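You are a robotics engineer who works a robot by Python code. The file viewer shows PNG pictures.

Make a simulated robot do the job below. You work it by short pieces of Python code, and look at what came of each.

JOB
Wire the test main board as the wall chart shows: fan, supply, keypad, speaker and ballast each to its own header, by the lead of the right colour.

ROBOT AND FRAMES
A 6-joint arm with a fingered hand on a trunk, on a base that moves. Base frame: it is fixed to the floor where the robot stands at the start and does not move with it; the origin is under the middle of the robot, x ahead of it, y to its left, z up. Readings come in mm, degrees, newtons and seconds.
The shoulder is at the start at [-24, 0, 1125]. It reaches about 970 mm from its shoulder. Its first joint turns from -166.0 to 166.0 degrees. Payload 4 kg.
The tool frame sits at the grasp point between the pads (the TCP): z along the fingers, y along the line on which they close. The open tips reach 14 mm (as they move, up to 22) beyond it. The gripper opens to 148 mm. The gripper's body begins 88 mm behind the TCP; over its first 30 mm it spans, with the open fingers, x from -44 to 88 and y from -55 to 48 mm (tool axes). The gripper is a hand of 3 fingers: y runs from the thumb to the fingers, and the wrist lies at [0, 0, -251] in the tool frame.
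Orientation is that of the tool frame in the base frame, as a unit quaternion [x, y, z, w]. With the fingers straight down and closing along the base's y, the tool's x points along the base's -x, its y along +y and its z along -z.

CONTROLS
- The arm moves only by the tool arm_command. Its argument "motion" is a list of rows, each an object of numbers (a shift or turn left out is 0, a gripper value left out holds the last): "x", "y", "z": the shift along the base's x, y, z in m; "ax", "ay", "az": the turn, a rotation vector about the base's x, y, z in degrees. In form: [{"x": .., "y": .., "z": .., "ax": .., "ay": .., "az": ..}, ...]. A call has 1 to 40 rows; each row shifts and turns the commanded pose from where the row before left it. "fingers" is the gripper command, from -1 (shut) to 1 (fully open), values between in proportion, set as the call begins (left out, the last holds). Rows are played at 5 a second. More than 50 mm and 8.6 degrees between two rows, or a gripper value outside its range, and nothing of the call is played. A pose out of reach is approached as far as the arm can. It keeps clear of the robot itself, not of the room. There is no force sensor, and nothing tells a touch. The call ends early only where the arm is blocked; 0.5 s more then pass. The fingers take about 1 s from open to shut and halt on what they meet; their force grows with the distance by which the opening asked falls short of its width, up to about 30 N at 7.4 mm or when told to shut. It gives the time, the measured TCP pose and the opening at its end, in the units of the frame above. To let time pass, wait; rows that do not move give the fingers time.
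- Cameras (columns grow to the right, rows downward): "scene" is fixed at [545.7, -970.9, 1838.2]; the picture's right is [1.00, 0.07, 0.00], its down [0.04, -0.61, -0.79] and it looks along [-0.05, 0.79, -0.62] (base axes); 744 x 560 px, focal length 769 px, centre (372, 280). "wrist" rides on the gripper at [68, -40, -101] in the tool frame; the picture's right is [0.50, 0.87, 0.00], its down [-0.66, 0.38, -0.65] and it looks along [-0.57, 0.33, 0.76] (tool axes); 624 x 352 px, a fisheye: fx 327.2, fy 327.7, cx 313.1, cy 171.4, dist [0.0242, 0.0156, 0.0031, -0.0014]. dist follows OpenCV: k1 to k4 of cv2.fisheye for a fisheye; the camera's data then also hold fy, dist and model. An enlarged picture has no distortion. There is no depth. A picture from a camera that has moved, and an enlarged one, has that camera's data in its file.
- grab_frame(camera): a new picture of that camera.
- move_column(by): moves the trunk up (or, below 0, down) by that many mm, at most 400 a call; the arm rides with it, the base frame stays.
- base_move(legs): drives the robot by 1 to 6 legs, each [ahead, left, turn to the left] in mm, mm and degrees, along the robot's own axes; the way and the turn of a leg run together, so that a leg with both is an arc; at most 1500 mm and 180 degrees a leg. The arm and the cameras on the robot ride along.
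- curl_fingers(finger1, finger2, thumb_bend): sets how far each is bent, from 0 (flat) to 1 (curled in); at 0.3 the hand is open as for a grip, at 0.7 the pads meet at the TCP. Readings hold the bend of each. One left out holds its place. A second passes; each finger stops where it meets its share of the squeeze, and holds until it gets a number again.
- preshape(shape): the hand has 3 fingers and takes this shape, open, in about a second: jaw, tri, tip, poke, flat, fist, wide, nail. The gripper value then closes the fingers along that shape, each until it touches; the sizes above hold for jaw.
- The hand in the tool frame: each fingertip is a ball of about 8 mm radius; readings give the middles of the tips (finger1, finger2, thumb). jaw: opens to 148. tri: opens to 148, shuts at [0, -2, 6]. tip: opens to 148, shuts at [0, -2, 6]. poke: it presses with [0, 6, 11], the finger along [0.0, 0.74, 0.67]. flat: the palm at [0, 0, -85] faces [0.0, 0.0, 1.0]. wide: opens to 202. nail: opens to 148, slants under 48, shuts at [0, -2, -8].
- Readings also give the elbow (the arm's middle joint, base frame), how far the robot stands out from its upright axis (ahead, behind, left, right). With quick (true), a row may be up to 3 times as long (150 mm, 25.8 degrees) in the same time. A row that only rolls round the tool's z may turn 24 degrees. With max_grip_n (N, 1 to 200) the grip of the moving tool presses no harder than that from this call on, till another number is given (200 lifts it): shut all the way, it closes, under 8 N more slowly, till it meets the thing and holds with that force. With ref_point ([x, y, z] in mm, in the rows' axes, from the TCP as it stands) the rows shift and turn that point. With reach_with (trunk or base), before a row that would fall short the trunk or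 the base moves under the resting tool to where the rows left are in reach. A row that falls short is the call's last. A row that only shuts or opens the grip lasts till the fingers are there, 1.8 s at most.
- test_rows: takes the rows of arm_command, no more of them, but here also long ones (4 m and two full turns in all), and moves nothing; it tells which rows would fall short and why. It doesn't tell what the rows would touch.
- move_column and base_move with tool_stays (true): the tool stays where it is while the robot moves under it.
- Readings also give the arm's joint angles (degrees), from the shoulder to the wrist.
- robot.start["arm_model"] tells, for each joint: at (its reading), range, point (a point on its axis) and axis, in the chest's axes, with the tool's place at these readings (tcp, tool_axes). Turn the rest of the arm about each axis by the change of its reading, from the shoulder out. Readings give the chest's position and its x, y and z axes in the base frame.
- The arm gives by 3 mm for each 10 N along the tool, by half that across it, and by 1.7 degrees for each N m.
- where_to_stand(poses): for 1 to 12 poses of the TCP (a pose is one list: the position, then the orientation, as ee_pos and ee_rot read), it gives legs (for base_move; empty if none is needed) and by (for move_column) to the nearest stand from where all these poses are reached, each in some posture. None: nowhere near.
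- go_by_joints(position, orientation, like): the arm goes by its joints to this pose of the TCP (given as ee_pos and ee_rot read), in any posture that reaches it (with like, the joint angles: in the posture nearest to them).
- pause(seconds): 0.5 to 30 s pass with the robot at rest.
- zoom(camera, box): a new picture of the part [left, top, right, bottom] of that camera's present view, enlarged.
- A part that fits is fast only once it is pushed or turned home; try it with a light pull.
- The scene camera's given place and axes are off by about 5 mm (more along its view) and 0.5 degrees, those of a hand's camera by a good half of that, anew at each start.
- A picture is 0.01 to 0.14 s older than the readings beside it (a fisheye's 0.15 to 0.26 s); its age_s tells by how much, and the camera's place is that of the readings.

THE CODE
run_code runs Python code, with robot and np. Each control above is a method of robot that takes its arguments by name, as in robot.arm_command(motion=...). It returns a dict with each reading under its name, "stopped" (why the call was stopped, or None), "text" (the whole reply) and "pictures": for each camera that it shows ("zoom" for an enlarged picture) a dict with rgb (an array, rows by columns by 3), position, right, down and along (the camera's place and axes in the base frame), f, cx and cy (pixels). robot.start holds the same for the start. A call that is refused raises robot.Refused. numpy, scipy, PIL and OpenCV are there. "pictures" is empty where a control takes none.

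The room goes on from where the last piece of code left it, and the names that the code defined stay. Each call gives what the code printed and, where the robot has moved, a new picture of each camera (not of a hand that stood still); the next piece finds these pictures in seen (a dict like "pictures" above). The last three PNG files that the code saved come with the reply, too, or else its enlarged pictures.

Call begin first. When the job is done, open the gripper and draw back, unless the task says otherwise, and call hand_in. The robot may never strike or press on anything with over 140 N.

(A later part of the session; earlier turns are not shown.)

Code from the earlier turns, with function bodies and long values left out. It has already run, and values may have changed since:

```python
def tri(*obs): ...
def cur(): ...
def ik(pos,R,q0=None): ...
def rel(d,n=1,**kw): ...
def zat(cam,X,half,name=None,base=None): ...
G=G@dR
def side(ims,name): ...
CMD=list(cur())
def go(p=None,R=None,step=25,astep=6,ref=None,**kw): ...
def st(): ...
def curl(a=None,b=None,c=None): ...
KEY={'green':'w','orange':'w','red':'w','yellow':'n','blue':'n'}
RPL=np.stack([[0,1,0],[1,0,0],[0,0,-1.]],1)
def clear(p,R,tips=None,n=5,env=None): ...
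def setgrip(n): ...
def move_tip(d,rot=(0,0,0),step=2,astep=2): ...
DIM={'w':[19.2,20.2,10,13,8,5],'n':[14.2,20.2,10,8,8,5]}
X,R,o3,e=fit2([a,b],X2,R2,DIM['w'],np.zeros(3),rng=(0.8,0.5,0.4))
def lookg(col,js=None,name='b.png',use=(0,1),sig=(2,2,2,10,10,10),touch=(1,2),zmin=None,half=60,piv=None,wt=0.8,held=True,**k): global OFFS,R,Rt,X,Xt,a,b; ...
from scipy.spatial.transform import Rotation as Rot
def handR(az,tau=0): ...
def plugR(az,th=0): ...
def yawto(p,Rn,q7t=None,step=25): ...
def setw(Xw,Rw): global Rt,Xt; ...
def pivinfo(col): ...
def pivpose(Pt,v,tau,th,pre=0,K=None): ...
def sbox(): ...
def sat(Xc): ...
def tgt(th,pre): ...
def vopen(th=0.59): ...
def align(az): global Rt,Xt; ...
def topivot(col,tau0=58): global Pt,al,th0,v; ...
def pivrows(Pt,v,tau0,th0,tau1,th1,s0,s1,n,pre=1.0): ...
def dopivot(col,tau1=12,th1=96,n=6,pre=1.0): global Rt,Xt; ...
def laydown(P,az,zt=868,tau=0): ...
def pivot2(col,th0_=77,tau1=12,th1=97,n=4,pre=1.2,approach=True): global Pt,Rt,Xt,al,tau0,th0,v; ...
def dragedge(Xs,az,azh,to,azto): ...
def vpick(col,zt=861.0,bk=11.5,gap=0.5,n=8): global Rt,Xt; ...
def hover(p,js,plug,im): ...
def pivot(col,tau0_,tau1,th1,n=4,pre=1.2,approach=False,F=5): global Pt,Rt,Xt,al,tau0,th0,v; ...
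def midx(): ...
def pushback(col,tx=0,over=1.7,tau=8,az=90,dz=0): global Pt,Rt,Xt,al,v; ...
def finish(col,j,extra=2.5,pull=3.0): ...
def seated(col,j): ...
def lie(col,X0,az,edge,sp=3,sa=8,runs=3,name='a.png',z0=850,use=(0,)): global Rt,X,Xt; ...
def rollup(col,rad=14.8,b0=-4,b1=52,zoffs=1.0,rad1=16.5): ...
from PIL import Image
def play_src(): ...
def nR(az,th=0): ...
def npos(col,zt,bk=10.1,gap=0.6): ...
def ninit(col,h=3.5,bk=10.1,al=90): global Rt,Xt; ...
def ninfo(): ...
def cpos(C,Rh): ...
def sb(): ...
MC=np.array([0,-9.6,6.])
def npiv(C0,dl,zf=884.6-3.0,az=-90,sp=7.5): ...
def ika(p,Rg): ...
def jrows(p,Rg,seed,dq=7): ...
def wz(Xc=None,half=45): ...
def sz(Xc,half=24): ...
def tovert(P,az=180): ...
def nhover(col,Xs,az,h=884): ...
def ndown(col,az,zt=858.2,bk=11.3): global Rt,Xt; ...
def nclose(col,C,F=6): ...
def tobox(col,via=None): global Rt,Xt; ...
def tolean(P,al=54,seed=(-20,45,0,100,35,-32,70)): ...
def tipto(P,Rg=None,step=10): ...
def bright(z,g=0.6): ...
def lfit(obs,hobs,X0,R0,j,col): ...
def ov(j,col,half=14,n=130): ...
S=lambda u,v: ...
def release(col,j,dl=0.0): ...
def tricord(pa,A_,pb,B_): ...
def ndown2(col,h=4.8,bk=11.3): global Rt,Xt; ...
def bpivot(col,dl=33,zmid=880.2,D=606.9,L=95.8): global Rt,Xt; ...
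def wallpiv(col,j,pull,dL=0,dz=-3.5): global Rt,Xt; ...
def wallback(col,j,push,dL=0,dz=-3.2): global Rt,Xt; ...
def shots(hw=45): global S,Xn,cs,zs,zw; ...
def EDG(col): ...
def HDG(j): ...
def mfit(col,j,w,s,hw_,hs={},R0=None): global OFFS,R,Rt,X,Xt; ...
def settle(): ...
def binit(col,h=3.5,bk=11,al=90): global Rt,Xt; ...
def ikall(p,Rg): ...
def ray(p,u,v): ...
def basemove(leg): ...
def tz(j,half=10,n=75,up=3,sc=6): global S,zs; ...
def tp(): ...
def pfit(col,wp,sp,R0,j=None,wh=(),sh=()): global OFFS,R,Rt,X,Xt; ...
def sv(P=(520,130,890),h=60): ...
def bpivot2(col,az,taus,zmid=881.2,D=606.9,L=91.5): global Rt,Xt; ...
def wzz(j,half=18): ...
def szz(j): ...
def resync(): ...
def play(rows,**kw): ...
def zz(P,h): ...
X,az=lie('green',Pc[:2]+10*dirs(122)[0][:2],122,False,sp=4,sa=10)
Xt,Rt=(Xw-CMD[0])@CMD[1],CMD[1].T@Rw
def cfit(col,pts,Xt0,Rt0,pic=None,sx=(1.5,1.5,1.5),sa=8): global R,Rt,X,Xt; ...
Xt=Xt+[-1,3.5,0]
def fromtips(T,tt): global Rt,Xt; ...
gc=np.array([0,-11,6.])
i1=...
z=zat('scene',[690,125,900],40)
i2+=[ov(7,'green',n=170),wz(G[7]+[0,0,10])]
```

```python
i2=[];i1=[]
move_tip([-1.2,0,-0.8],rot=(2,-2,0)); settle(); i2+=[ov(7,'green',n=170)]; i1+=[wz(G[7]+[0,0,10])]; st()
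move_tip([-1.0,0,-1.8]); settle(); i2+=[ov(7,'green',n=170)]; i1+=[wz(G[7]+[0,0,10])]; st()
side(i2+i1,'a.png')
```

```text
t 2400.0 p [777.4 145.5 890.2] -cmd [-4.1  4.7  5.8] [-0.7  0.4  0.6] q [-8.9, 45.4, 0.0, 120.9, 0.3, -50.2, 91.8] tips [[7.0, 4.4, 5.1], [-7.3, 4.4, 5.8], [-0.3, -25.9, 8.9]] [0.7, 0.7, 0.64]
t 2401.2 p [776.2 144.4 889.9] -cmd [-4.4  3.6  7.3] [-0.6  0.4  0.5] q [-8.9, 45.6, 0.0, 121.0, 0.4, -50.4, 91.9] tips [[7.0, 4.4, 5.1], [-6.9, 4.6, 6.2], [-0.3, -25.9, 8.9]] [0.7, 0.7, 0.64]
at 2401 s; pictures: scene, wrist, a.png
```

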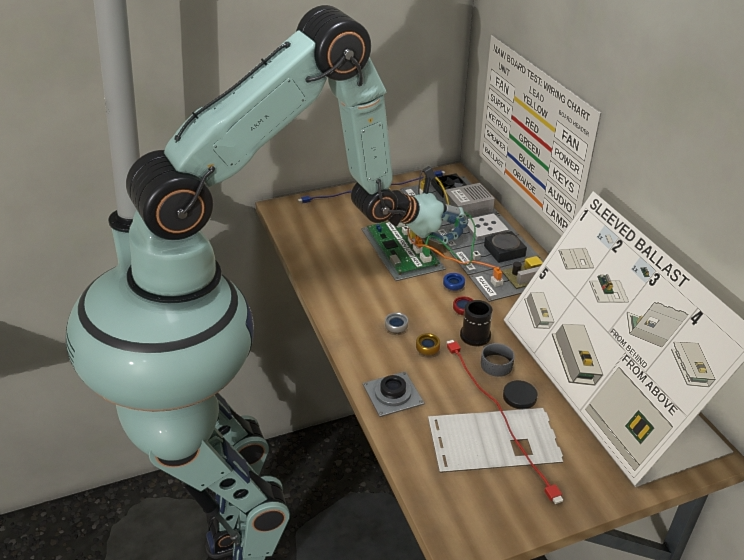

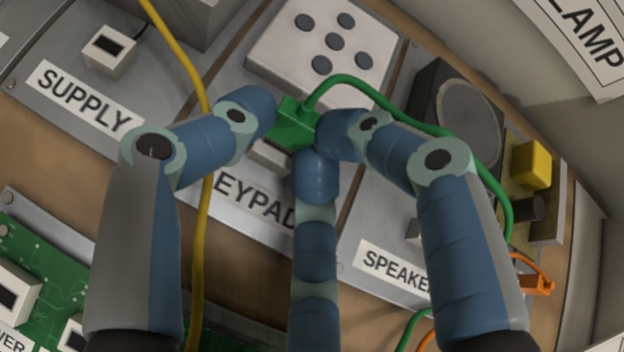

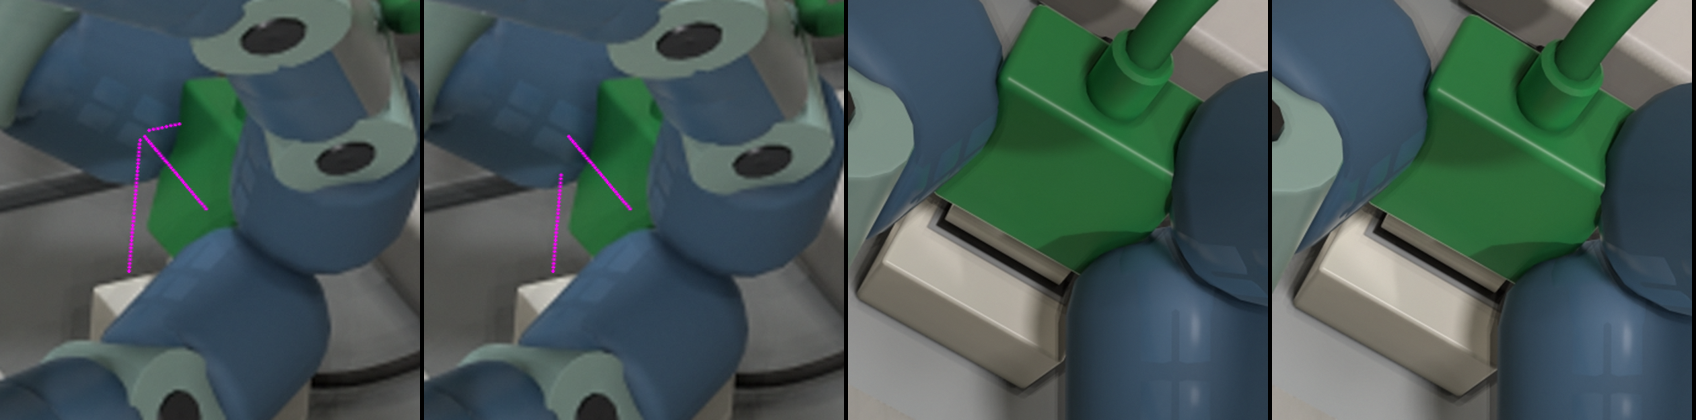

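```python
i2=[];i1=[]
move_tip([-2.6,0,0]); settle(); i2+=[ov(7,'green',n=170)]; i1+=[wz(G[7]+[0,0,10])]; st()
move_tip([-0.4,0,-1.8]); settle(); i2+=[ov(7,'green',n=170)]; i1+=[wz(G[7]+[0,0,10])]; st()
side(i2+i1,'a.png')
```

```text
t 2402.3 p [774.6 144.2 889.1] -cmd [-3.3  3.4  6.5] [-0.6  0.3  0.5] q [-9.0, 45.5, 0.0, 121.3, 0.6, -50.8, 91.8] tips [[7.0, 4.4, 5.1], [-6.9, 4.6, 6.2], [-0.3, -25.9, 8.9]] [0.7, 0.7, 0.64]
t 2403.2 p [773.9 144.7 889.6] -cmd [-3.7  3.9  8.8] [-0.6  0.3  0.4] q [-9.0, 45.6, 0.0, 121.4, 0.7, -50.9, 91.9] tips [[7.0, 4.4, 5.1], [-6.9, 4.6, 6.2], [-0.3, -25.9, 8.9]] [0.7, 0.7, 0.64]
at 2403 s; pictures: scene, wrist, a.png
```

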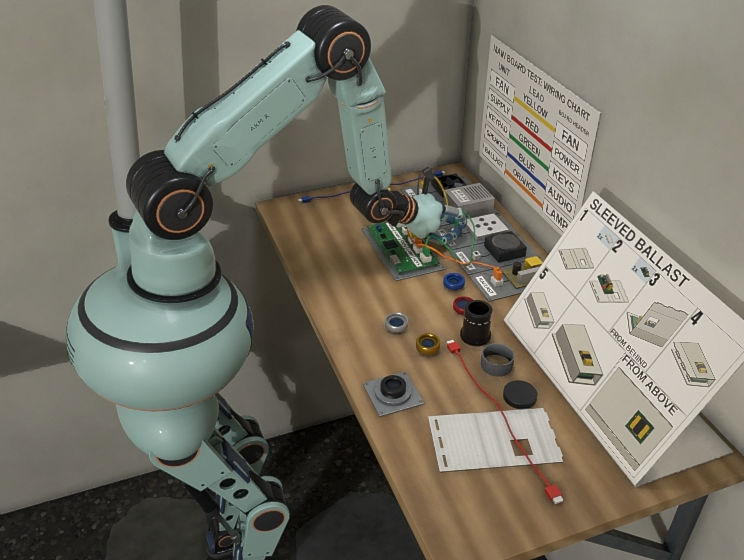

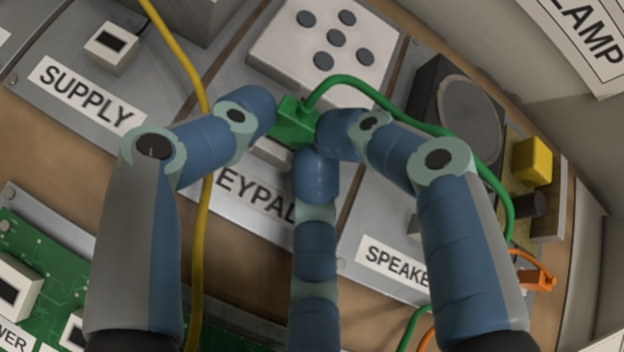

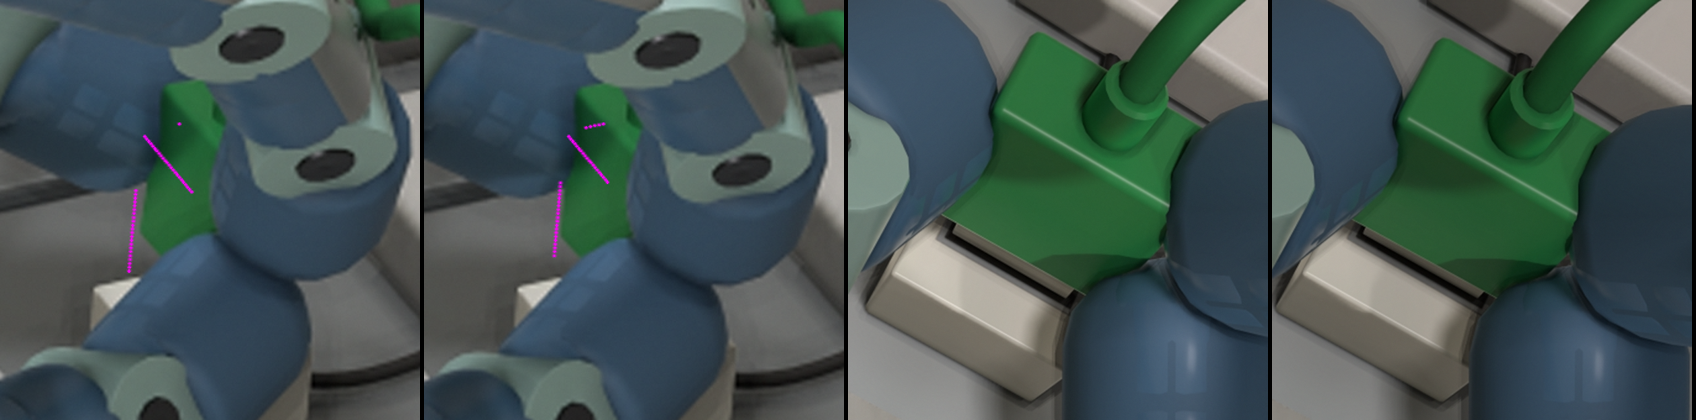

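```python
z=zat('scene',[690,125,900],40); Image.fromarray(z['rgb']).save('c.png')
setw(G[7]+[0.5,0,5],RPL); lookg('green',js=[7],sig=(1,1,1.2,4,4,4),runs=3); ninfo(); print(clear(*cur(),n=6))
```

```text
camfix [ 1.5 -2.2 -1.1] 56.4
gfit [(189.9, 0.0, 0.0), (189.4, 0.2, 0.5), (188.4, 0.2, 0.9)] (399.4, 389.0, array([52. , 22.7]))
plug [783.8 155.1 872.7] nose [-0.04, -0.034, -0.999] wid [0.002, 0.999, -0.034] offs [-0.3  0.2 -0. ]
alpha -8.6 nx -60.6 tips in plug [[-16.5, -1.1, -17.6], [-16.5, -7.0, -5.0], [14.1, -5.3, -11.6]]
tip-slot [ 0.7 -0.3 -3.1] shoulder [1.  0.  4.8] rot err [-1.9  2.3 -0.2]
tips in plug (nominal) [[-16.6, -0.0, -17.7], [-16.6, -7.5, -4.4], [13.7, -7.2, -13.1]] alpha 60.8 x in tool [-0.  -1.   0.1]
[('palm2', 'p3', -3.9), ('f2.0', 'skeypad', 4.1), ('palm2', 'p4', 6.6), ('f2.1', 'plates', 8.8), ('f3.0', 'skeypad', 10.5), ('f2.2', 'p3', 10.5)]
at 2403 s; pictures: c.png, b.png
```

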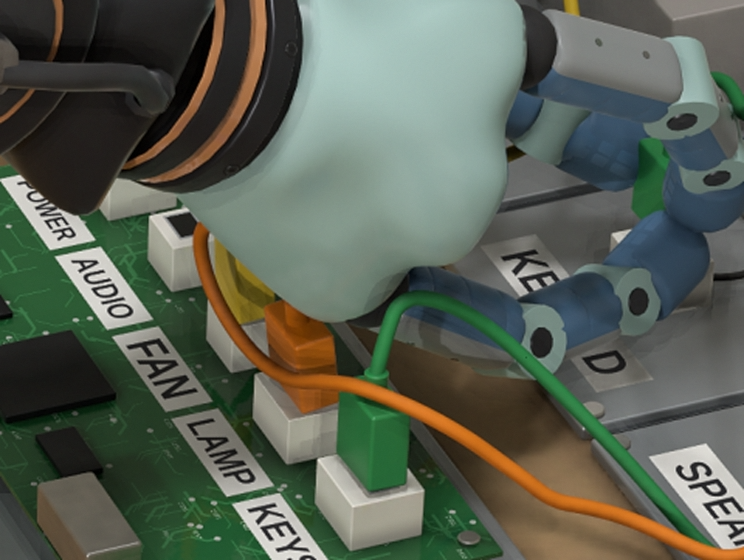

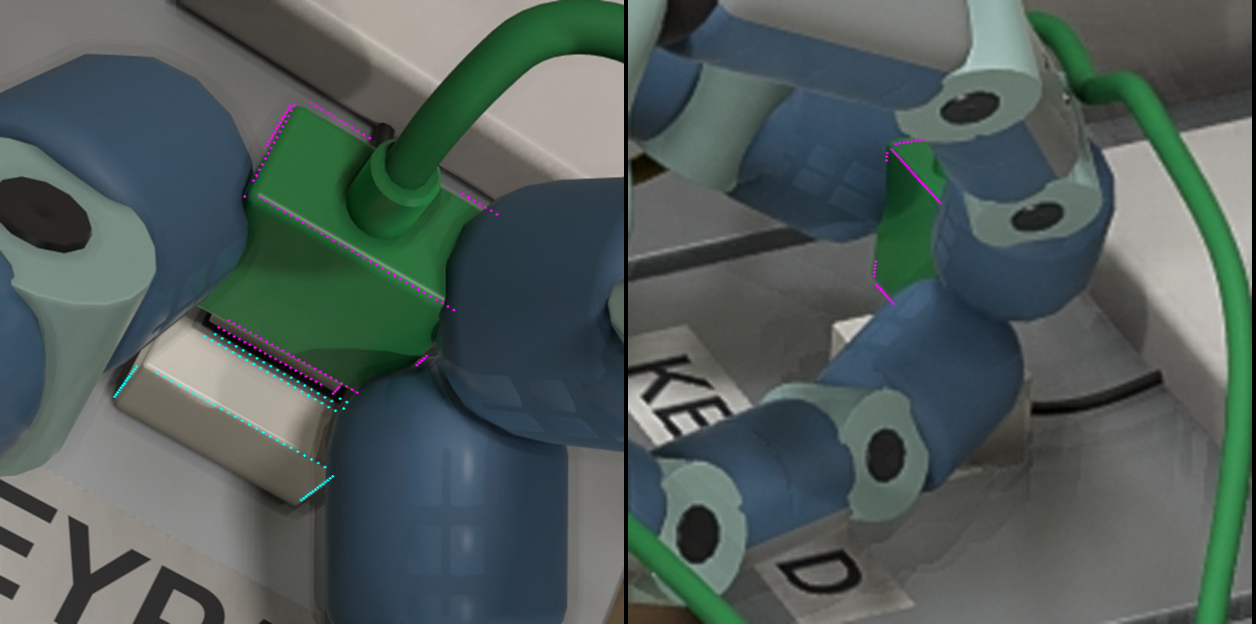

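```python
move_tip([0.8,0,3.0]); settle()
r=curl(0.66,0.66,0.565); settle(); i2=[ov(7,'green',n=170)]
Rn=Rot.from_rotvec([0,0,np.radians(2)]).as_matrix()@handR(180,53); go(CMD[0]+CMD[1]@gc+[0,-2.5,3],Rn,ref=gc,step=2,astep=2); settle(); i2+=[ov(7,'green',n=170),ov(3,'orange',n=170)]; st()
side(i2,'a.png'); setw(G[7]+[1.5,0,4.8],RPL); lookg('green',js=[7],sig=(1,1,1.2,5,4,4),runs=3,held=False); ninfo()
```

```text
t 2408.4 p [771.9 143.4 892.7] -cmd [-5.8  4.6  4.8] [-0.3 -0.2  0.8] q [-11.8, 42.7, 0.0, 120.4, 11.7, -42.3, 85.3] tips [[13.7, 7.8, 6.0], [-13.0, 8.5, 5.1], [0.7, -34.2, 6.0]] [0.66, 0.66, 0.56]
camfix [ 0.5 -1.4 -1. ] 116.7
gfit [(269.1, 0.0, 0.0), (251.0, 0.8, 4.7), (250.9, 0.8, 4.1)] (529.0, 522.5, array([76., 40.]))
plug [786.9 153.  872.9] nose [-0.357, 0.305, -0.883] wid [0.166, 0.951, 0.261] offs [0.  0.4 0.5]
alpha 52.1 nx -65.6 tips in plug [[-11.3, -9.9, -29.0], [-21.0, -17.0, -5.1], [23.8, -17.0, -3.4]]
tip-slot [ 1.2  0.4 -2. ] shoulder [ 4.1 -2.1  5. ] rot err [16.9 22.3 -6.6]
tips in plug (nominal) [[-10.5, -11.7, -22.4], [-15.6, -15.3, -8.6], [23.5, -16.7, -2.7]] alpha 74.4 x in tool [ 0.3 -0.9  0. ]
at 2408 s; pictures: scene, wrist, a.png, b.png
```

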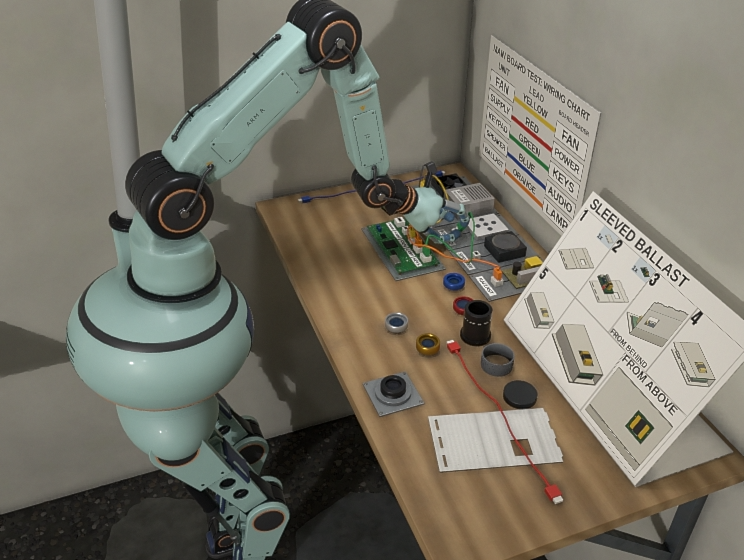

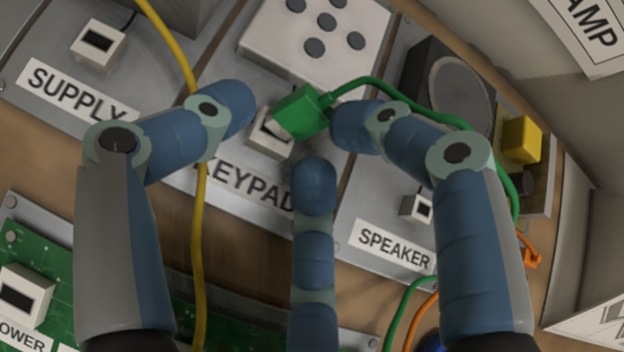

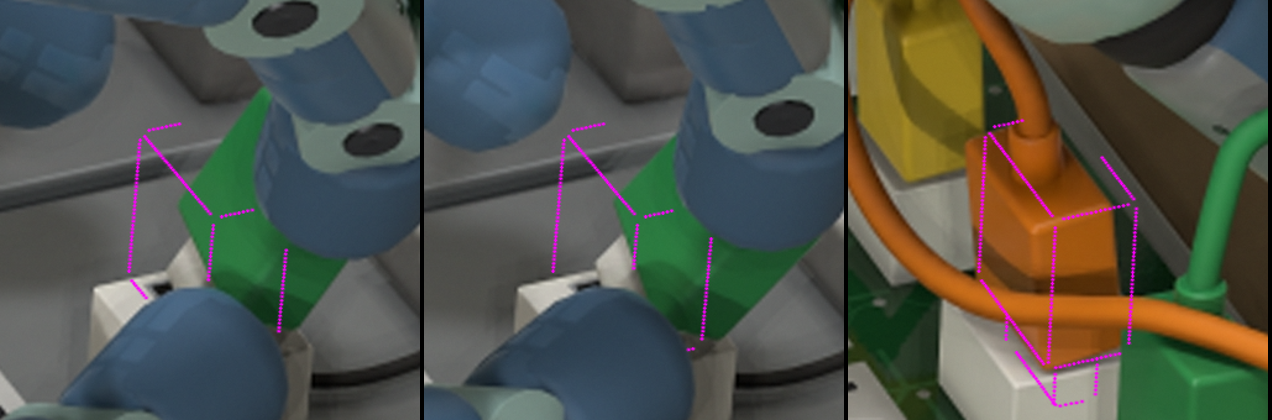

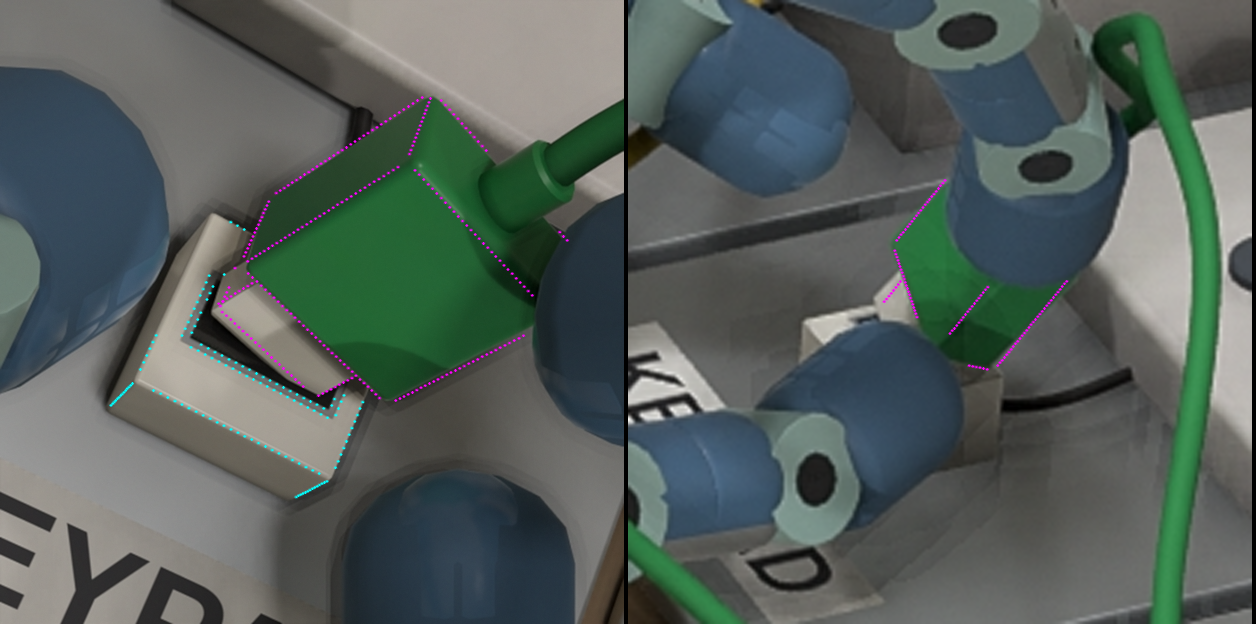

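```python
lookg('green',js=[7],sig=(1,1,1.2,3,3,3),runs=2,held=False); Xw=CMD[0]+CMD[1]@Xt; Rw=CMD[1]@Rt; Xa,Ra=X.copy(),R.copy()
def ngrip(col,Xw,Rw,al,h=0.0,bk=12.5,gap=1.5):
    hw=DIM[KEY[col]][0]/2; Rt_=handR(0,0).T@nR(0,90-al); Xt_=np.array([0,4.3-8.5-hw-gap,6])+Rt_@[0,h,bk]
    Rh=Rw@Rt_.T; return Xw-Rh@Xt_,Rh
tt=[[7.4,4.3,6],[-7.4,4.3,6],[0,-34,6]]
for al in (58,62,66):
    p,Rh=ngrip('green',Xa,Ra,al,h=0,bk=12.5); print(al,p,clear(p,Rh,tips=tt,n=4),ik(p,Rh))
print(cur()[0])
```

```text
camfix [ 0.5 -1.4 -1. ] 123.7
gfit [(284.2, 0.0, 0.0), (281.6, 0.0, 0.9)] (548.3, 527.0, array([81.2, 46.5]))
plug [786.7 153.1 872.7] nose [-0.387, 0.321, -0.864] wid [0.137, 0.947, 0.29] offs [0.  0.6 0.8]
alpha 57.4 nx -65.9 tips in plug [[-10.4, -11.3, -29.1], [-20.3, -18.0, -5.2], [24.5, -16.2, -2.8]]
tip-slot [ 0.8  0.6 -2.1] shoulder [ 3.9 -2.   4.8] rot err [18.4 24.  -4.3]
58 [786.1 133.6 883.9] [('f2.0', 'skeypad', 5.3), ('f2.1', 'plates', 9.5), ('f2.0', 'plates', 11.2), ('f2.1', 'table', 12.5)] (array([ -5.3,  40.6,   0. , 109.1, -29.4, -12.7, 138.8]), np.True_)
62 [785.7 133.7 883.6] [('f2.0', 'skeypad', 5.1), ('f2.1', 'plates', 7.7), ('f2.0', 'plates', 9.9), ('f2.1', 'table', 10.7)] (array([ -6.1,  40.9,   0. , 111.6, -13.9, -18.2, 124. ]), np.True_)
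66 [785.4 133.9 883.4] [('f2.0', 'skeypad', 4.9), ('f2.1', 'plates', 5.9), ('f2.0', 'plates', 8.5), ('f2.1', 'table', 8.9)] (array([ -6.9,  41.5,   0. , 113.8,  -5.5, -24.4, 116.6]), np.True_)
[771.9 143.4 892.7]
at 2408 s; pictures: b.png
```

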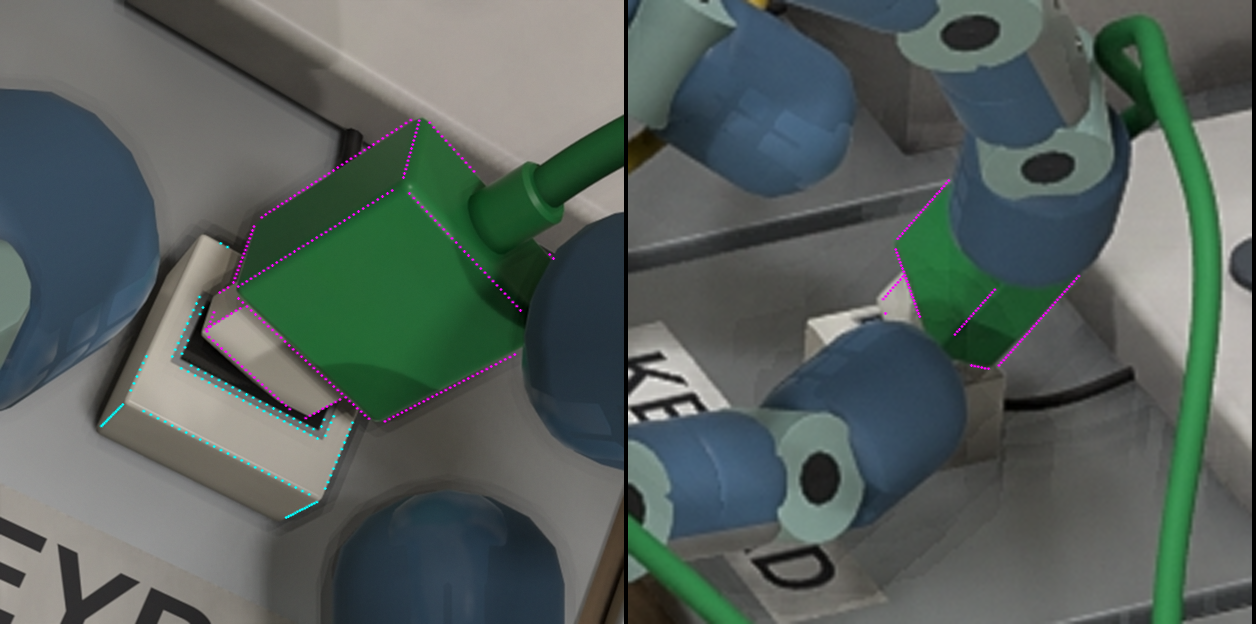

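```python
curl(None,None,0.52)
p,Rh=ngrip('green',Xw,Rw,60,h=0,bk=12.5,gap=1.0); ims=[]
Pw=G[7]+[8,-4,12]
go(p-14*Rw[:,1]-7*Rw[:,2]-1*Rw[:,0],Rh,step=3,astep=3); settle(); ims+=[wz(Pw),sz(Pw)]; st()
go(p-7*Rw[:,1]-3*Rw[:,2]-0.5*Rw[:,0],Rh,step=2.5,astep=3); settle(); ims+=[wz(Pw),sz(Pw)]; st()
side(ims,'a.png'); Xt,Rt=(Xw-CMD[0])@CMD[1],CMD[1].T@Rw; lookg('green',js=[7],sig=(1.2,1.2,1.2,5,5,5),runs=3,held=False)
```

```text
t 2412.0 p [776.3 132.3 895.4] -cmd [-4.3  3.6  4.2] [-0.3 -0.4  0.7] q [-5.7, 38.3, 0.0, 112.9, -19.5, -15.5, 129.2] tips [[13.7, 7.8, 6.0], [-14.9, 7.8, 5.8], [0.0, -41.4, 5.8]] [0.66, 0.66, 0.52]
t 2413.7 p [781.6 134.6 888.8] -cmd [-3.9  4.2  3.8] [-0.3 -0.4  0.7] q [-5.9, 39.6, 0.0, 111.7, -18.9, -15.6, 128.8] tips [[13.7, 7.8, 6.0], [-14.9, 7.8, 5.8], [0.0, -41.4, 5.8]] [0.66, 0.66, 0.52]
camfix [ 0.  -1.5  0.1] 76.5
gfit [(162.9, 0.0, 0.0), (162.1, 2.2, 10.0), (160.9, 1.3, 6.9)] (425.2, 420.2, array([ 8.5, 29.1]))
plug [789.5 141.8 865.3] nose [-0.404, 0.261, -0.877] wid [0.018, 0.961, 0.277] offs [0.1 0.  0.1]
alpha -7.4 nx -60.6 tips in plug [[-11.7, -7.0, -28.3], [-8.7, -20.9, -3.5], [38.6, -8.7, -19.6]]
tip-slot [  3.5 -11.2  -9.6] shoulder [  6.7 -13.3  -2.6] rot err [16.1 23.8  2.3]
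at 2414 s; pictures: scene, wrist, a.png, b.png
```

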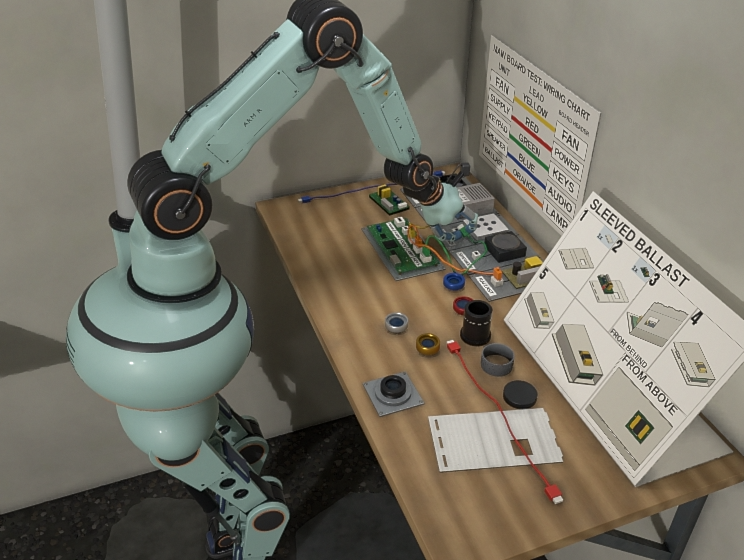

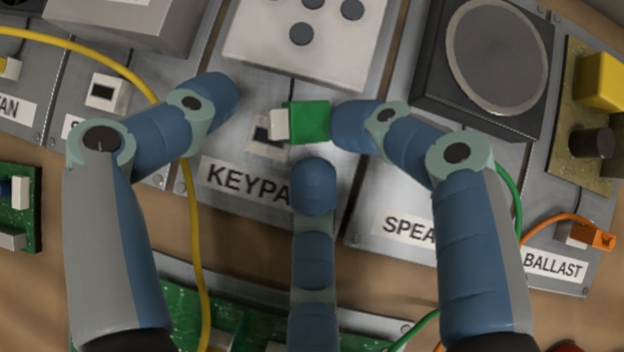

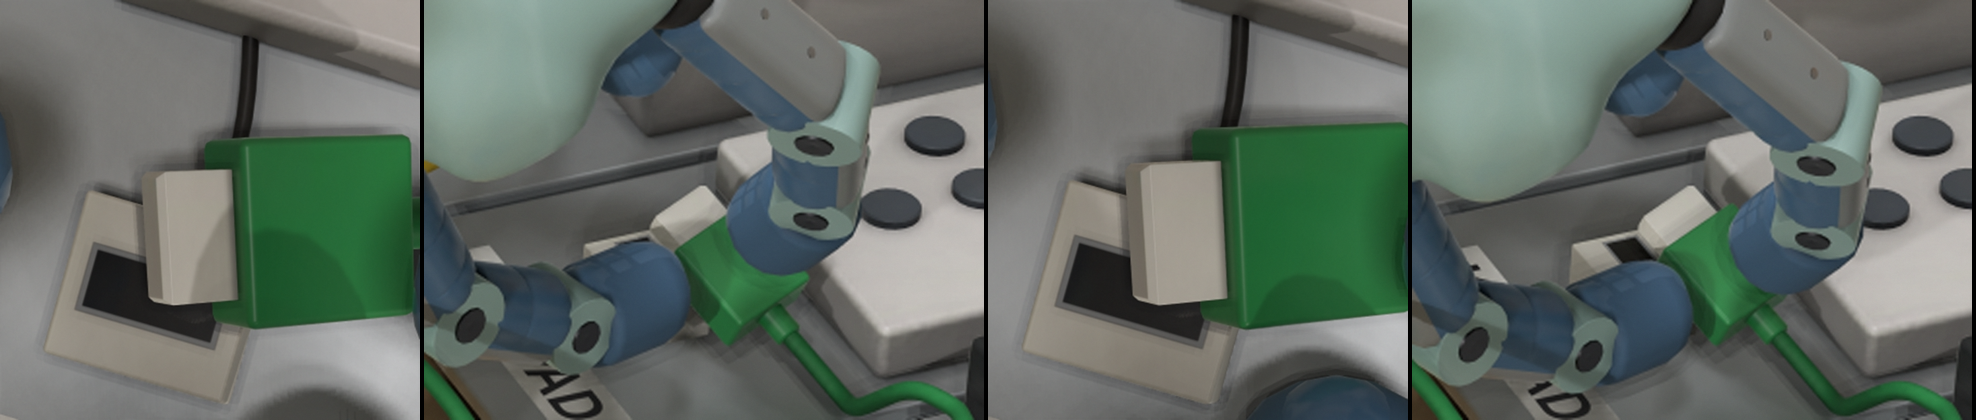

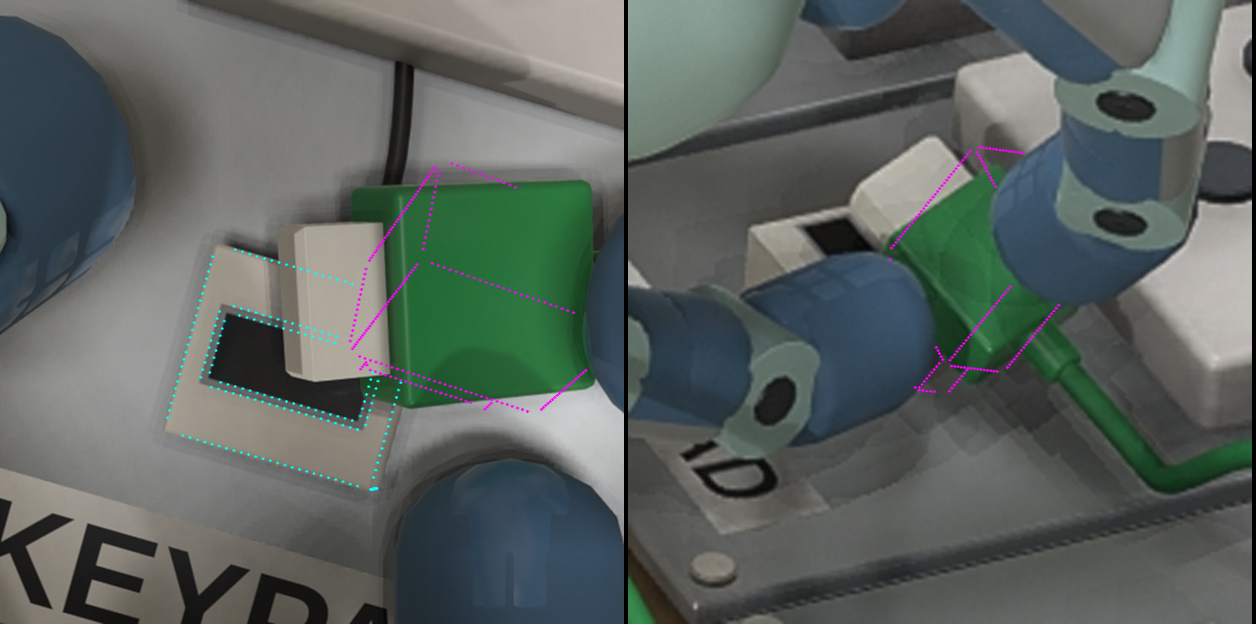

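```python
go(CMD[0]-CMD[1][:,2]*20+[0,0,8],None,step=5); go(CMD[0]+[-10,0,40],handR(180,50),step=10,astep=4); rel([-5,-10,50],4)
tovert([770,100,1000],180); go(np.array([780,125,960.]),handR(120,-10),ref=MC,step=15,astep=7); go(np.array([785,135,915.]),handR(105,-15),ref=MC,step=12,astep=7); curl(0.70,0.70,0.55); settle(); st()
z1=zat('scene',[790,135,870],25); z2=zat('wrist',[790,135,870],50); side([z1['rgb'],z2['rgb'][:560]],'b.png')
```

```text
[-10.  25.   0. 125.  18. -26.  79.] [-4. 38.  0. 77. -0. 59. 94.] 16 path [[765.0, 123.0, 993.0], [780.0, 136.0, 980.0], [787.0, 138.0, 974.0], [787.0, 131.0, 976.0], [781.0, 114.0, 987.0], [770.0, 90.0, 1006.0]]
None
t 2426.7 p [772.3 136.1 926.1] -cmd [-3.9  5.1  5.3] [-0.2 -0.4  1. ] q [-2.5, 47.3, 0.0, 74.6, 16.8, 57.0, 156.4] tips [[7.8, 3.6, 5.9], [-6.7, 4.2, 5.8], [0.0, -36.0, 5.4]] [0.7, 0.7, 0.55]
at 2427 s; pictures: scene, wrist, b.png
```

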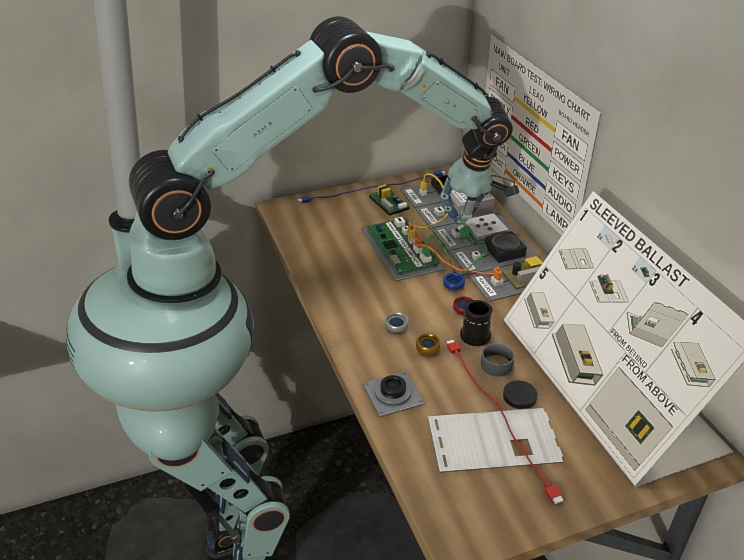

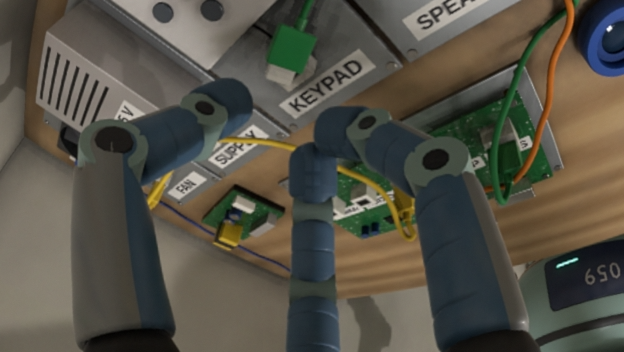

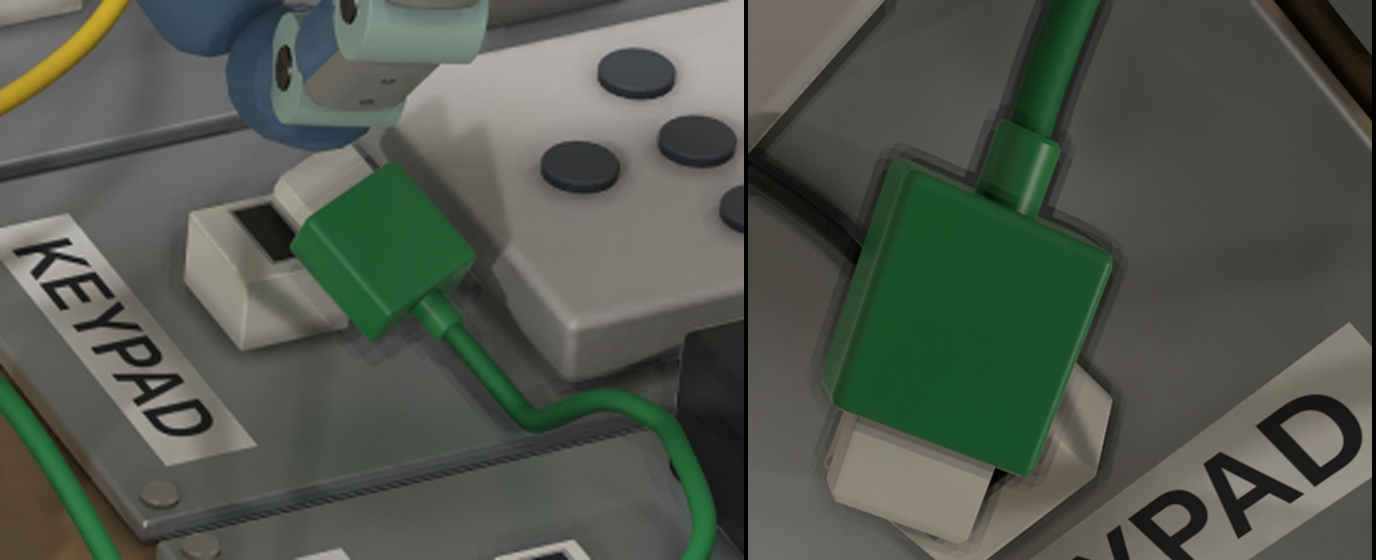

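```python
Pts={}
for nm,a_,b_ in [('tD',(474,256),(912-748,171)),('tN',(383,309),(1111-748,263)),('sN',(303,231),(1033-748,474)),('sD',(393,163),(836-748,402))]:
    Pts[nm],e=tri((z1,*a_),(z2,*b_)); print(nm,Pts[nm],e)
n=(Pts['sN']+Pts['sD']-Pts['tN']-Pts['tD']); n/=np.linalg.norm(n); x=(Pts['tD']+Pts['sD']-Pts['tN']-Pts['sN']); x-=n*(n@x); x/=np.linalg.norm(x); y=np.cross(n,x); print(n,x,y)
R0=np.stack([x,y,n],1); C0=sum(Pts.values())/4+5*y; setw(C0+10.1*n,R0)
lookg('green',sig=(1.2,1.2,1.2,5,5,5),runs=3,held=False); Xw=CMD[0]+CMD[1]@Xt; Rw=CMD[1]@Rt; Xa,Ra=X.copy(),R.copy()
tt=[[7.4,4.3,6],[-7.4,4.3,6],[0,-34,6]]
for al in (60,70,80,90):
    p,Rh=ngrip('green',Xa,Ra,al,h=4.3-7.4*np.cos(np.radians(al)),bk=12); print(al,p,Rh[:,2],clear(p,Rh,tips=tt,n=4),ik(p,Rh))
```

```text
tD [806.7 135.2 870.3] [0. 0.]
tN [789.4 129.8 868. ] [0.4 0.4]
sN [782.3 145.1 874.9] [0.5 0.5]
sD [799.9 150.6 879.3] [0.2 0.2]
[-0.4  0.8  0.4] [0.9 0.3 0.2] [ 0.   0.5 -0.9]
gfit [(518.6, 0.0, 0.0), (518.3, 0.0, 0.1), (517.9, 0.1, 0.3)] (978.5, 968.6, array([117.6, 111.3]))
plug [791.3 150.2 874.8] nose [-0.358, 0.797, 0.486] wid [0.932, 0.334, 0.138] offs [-0.  0. -0.]
alpha -154.3 nx -73.7 tips in plug [[-20.4, -47.0, 11.9], [-19.6, -43.4, 25.9], [19.6, -42.2, 14.7]]
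60 [782.7 130.2 870.4] [-0.2  0.8 -0.5] [('f1.1', 'plates', -10.8), ('f1.2', 'plates', -10.8), ('f1.2', 'sspeaker', -10.8), ('cam', 'speaker', -9.8)] (array([ 10.4,  77. ,   0. ,  42.5,  51.9,  91.5, 127.9]), np.True_)
70 [782.4 130.1 872.2] [-0.2  0.7 -0.6] [('f1.2', 'sspeaker', -10.3), ('cam', 'speaker', -7.0), ('f1.1', 'plates', -6.9), ('f1.1', 'table', -3.9)] (array([  8.8,  68.3,   0. ,  54.7,  46.8,  80.1, 126.5]), np.True_)
80 [782.1 130.2 874. ] [-0.1  0.6 -0.8] [('f1.2', 'sspeaker', -2.6), ('f1.1', 'plates', -1.2), ('f2.0', 'skeypad', 0.7), ('f1.0', 'plates', 0.8)] (array([  6.7,  61.4,   0. ,  64. ,  41.9,  69.2, 127.8]), np.True_)
90 [781.8 130.3 875.7] [-0.1  0.5 -0.9] [('f2.0', 'skeypad', 0.6), ('f3.0', 'keypad', 2.4), ('f1.1', 'plates', 4.6), ('f1.0', 'plates', 4.7)] (array([  3.9,  55.8,   0. ,  71.4,  36.1,  58.8, 131.7]), np.True_)
at 2427 s; pictures: b.png
```

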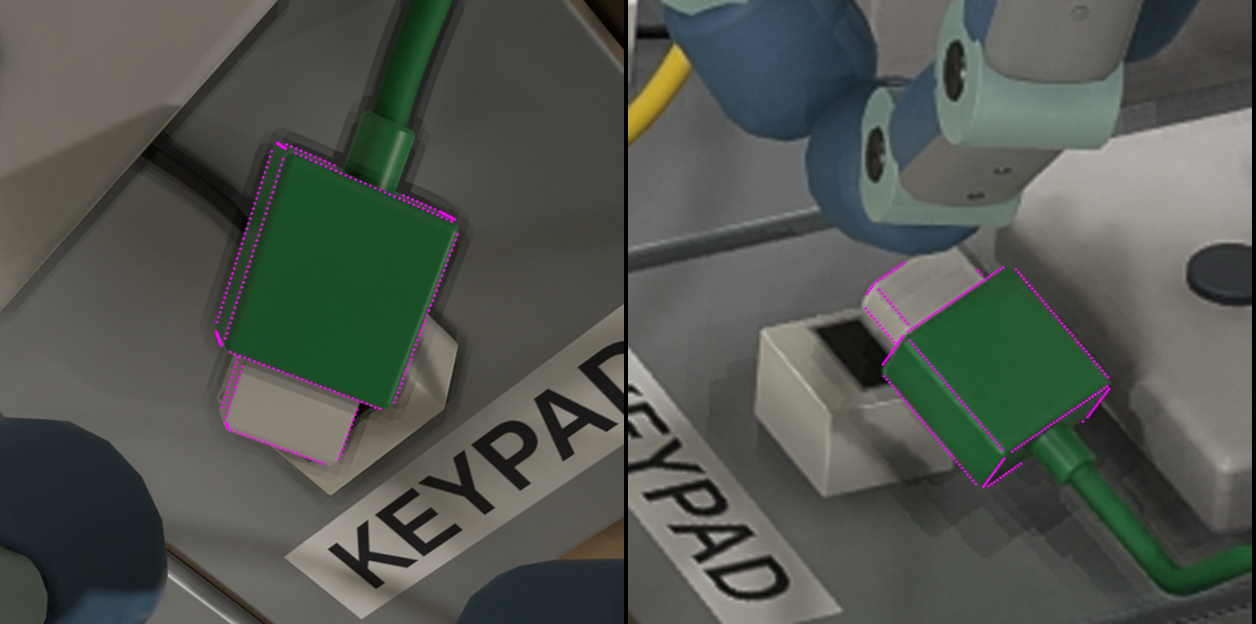

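```python
p,Rh=ngrip('green',Xw,Rw,90,h=4.8,bk=12.6,gap=1.2); curl(None,None,0.56)
go(p-22*Rh[:,2],Rh,step=6,astep=4); settle(); Xt,Rt=(Xw-CMD[0])@CMD[1],CMD[1].T@Rw; lookg('green',sig=(1.2,1.2,1.2,3,3,3),runs=2,held=False,name='c.png')
Xw=CMD[0]+CMD[1]@Xt; Rw=CMD[1]@Rt; p,Rh=ngrip('green',Xw,Rw,90,h=4.8,bk=12.6,gap=1.2)
go(p-8*Rh[:,2],Rh,step=4,astep=4); go(p,Rh,step=3); settle(); Xt,Rt=(Xw-CMD[0])@CMD[1],CMD[1].T@Rw; st()
lookg('green',sig=(1.2,1.2,1.2,4,4,4),runs=2,held=False); ninfo()
```

```text
gfit [(115.8, 0.0, 0.0), (110.4, 0.6, 3.6)] (84.1, 77.2, array([69.5, 24.1]))
plug [790.9 150.4 876.2] nose [-0.338, 0.722, 0.604] wid [0.938, 0.311, 0.154] offs [ 0.3 -0.2 -0. ]
alpha 178.3 nx -82.3 tips in plug [[-20.1, -29.3, -17.4], [-20.8, -27.4, -3.0], [17.6, -27.8, -9.8]]
t 2432.9 p [782.2 130.2 874.4] -cmd [-5.4  4.6  5.2] [ 0.1 -0.6  0.7] q [6.4, 59.5, 0.0, 67.2, 42.1, 65.7, 127.5] tips [[7.8, 3.6, 5.9], [-6.7, 4.2, 5.8], [0.8, -32.1, 5.5]] [0.7, 0.7, 0.56]
gfit [(292.0, 0.0, 0.0), (291.9, 0.0, 0.2)] (648.1, 642.6, array([59.4, 40.8]))
plug [791.6 149.6 875.9] nose [-0.322, 0.762, 0.561] wid [0.945, 0.294, 0.142] offs [-0.  -0.1 -0.2]
alpha 24.8 nx -86.5 tips in plug [[-18.6, -3.4, -20.1], [-19.6, -4.3, -5.6], [16.9, -4.1, -12.2]]
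tips in plug (nominal) [[-19.7, -3.3, -19.9], [-20.1, -4.2, -4.7], [16.8, -3.1, -11.3]] alpha 86.9 x in tool [ 0. -1. -0.]
at 2433 s; pictures: scene, wrist, c.png, b.png
```

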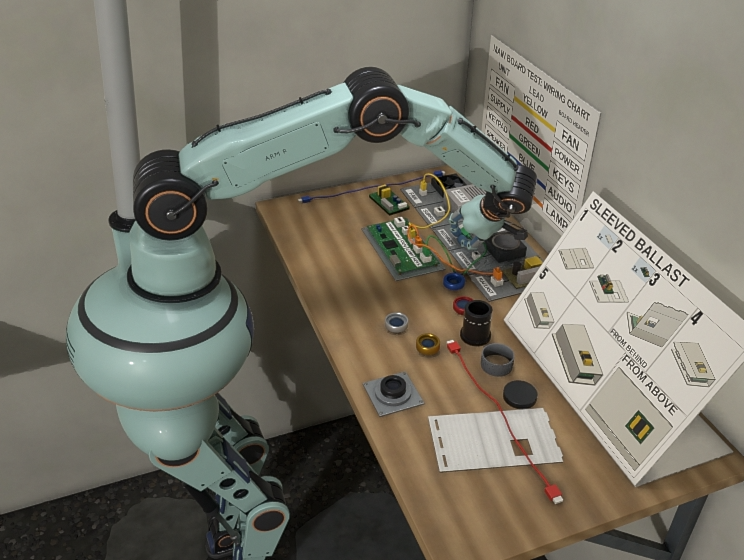

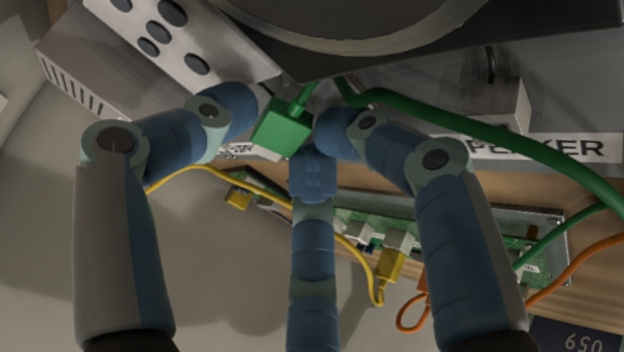

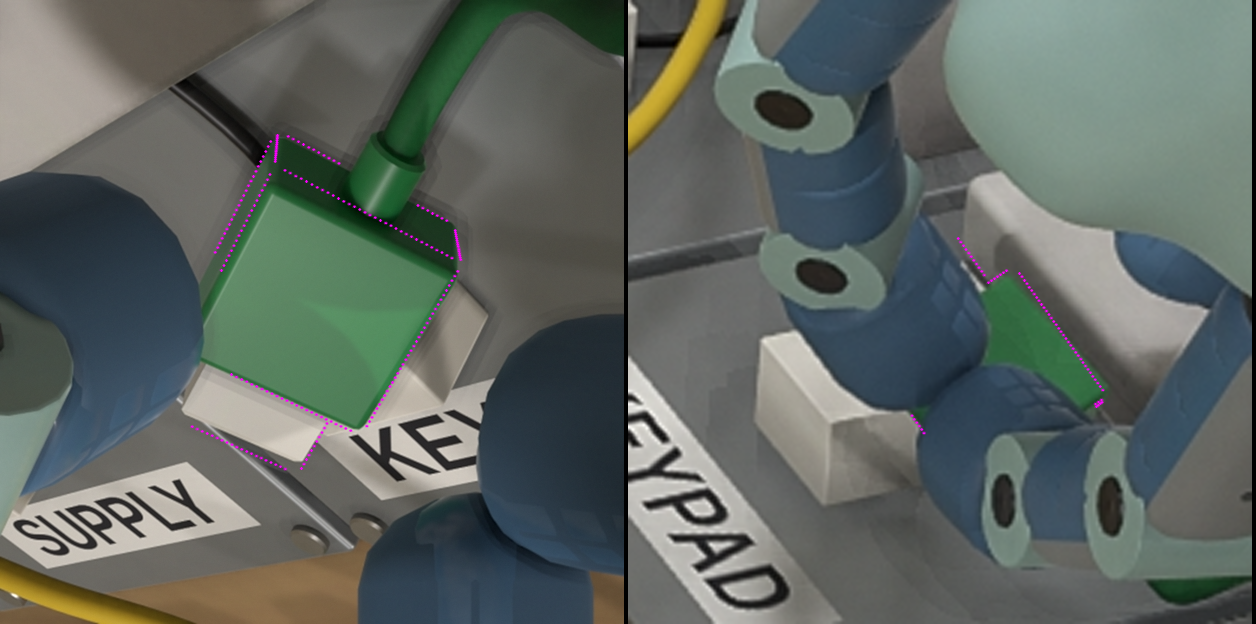

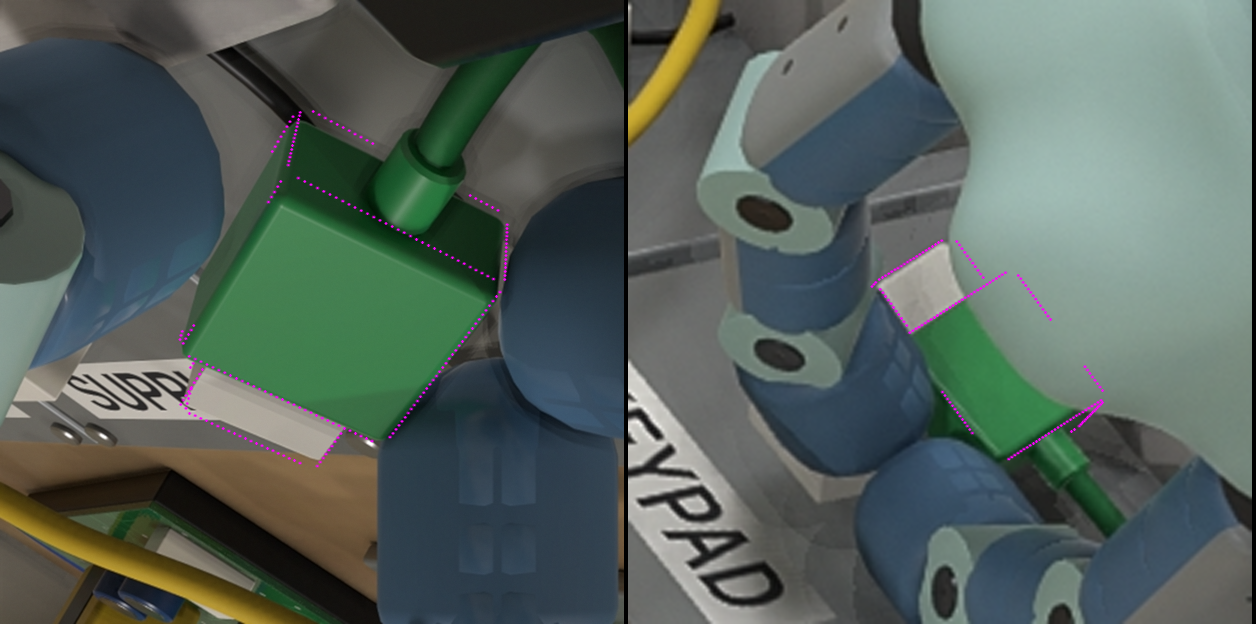

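```python
rel(-CMD[1][:,1]*1.0); setgrip(6); r=curl(0.70,0.70,0.75); settle(); st()
go(CMD[0]-CMD[1][:,2]*10+[0,0,5],None,step=4); rel([-5,0,30],3); settle()
ninit('green',h=3.5,al=82,bk=12.4); lookg('green',sig=(1.2,1.5,1.5,6,4,4),runs=3); ninfo(); z=zat('scene',[740,80,900],110); Image.fromarray(z['rgb']).save('a.png')
```

```text
t 2435.7 p [784.7 130.5 875.4] -cmd [-3.9  4.6  6. ] [ 0.2 -0.6  0.7] q [6.4, 59.5, 0.0, 67.1, 42.2, 65.6, 127.5] tips [[7.8, 3.6, 5.9], [-6.7, 4.2, 5.8], [-0.9, -32.8, 6.5]] [0.7, 0.7, 0.58]
gfit [(-40.6, 0.0, 0.0), (-47.1, 0.7, 3.8), (-48.5, 1.6, 6.1)] (-221.7, -211.4, array([ 6.1, 17.9]))
plug [769.2 147.4 915.4] nose [-0.429, 0.715, 0.551] wid [0.84, 0.541, -0.048] offs [0.1 0.1 0.2]
alpha -66.3 nx -84.1 tips in plug [[-6.9, -6.8, -27.2], [-6.4, -7.7, -12.8], [28.3, -17.4, -23.0]]
tips in plug (nominal) [[-7.9, -6.4, -26.9], [-6.7, -7.4, -11.8], [28.3, -17.5, -22.9]] alpha 87.6 x in tool [-0.1 -0.9  0.3]
at 2438 s; pictures: scene, wrist, b.png, a.png
```

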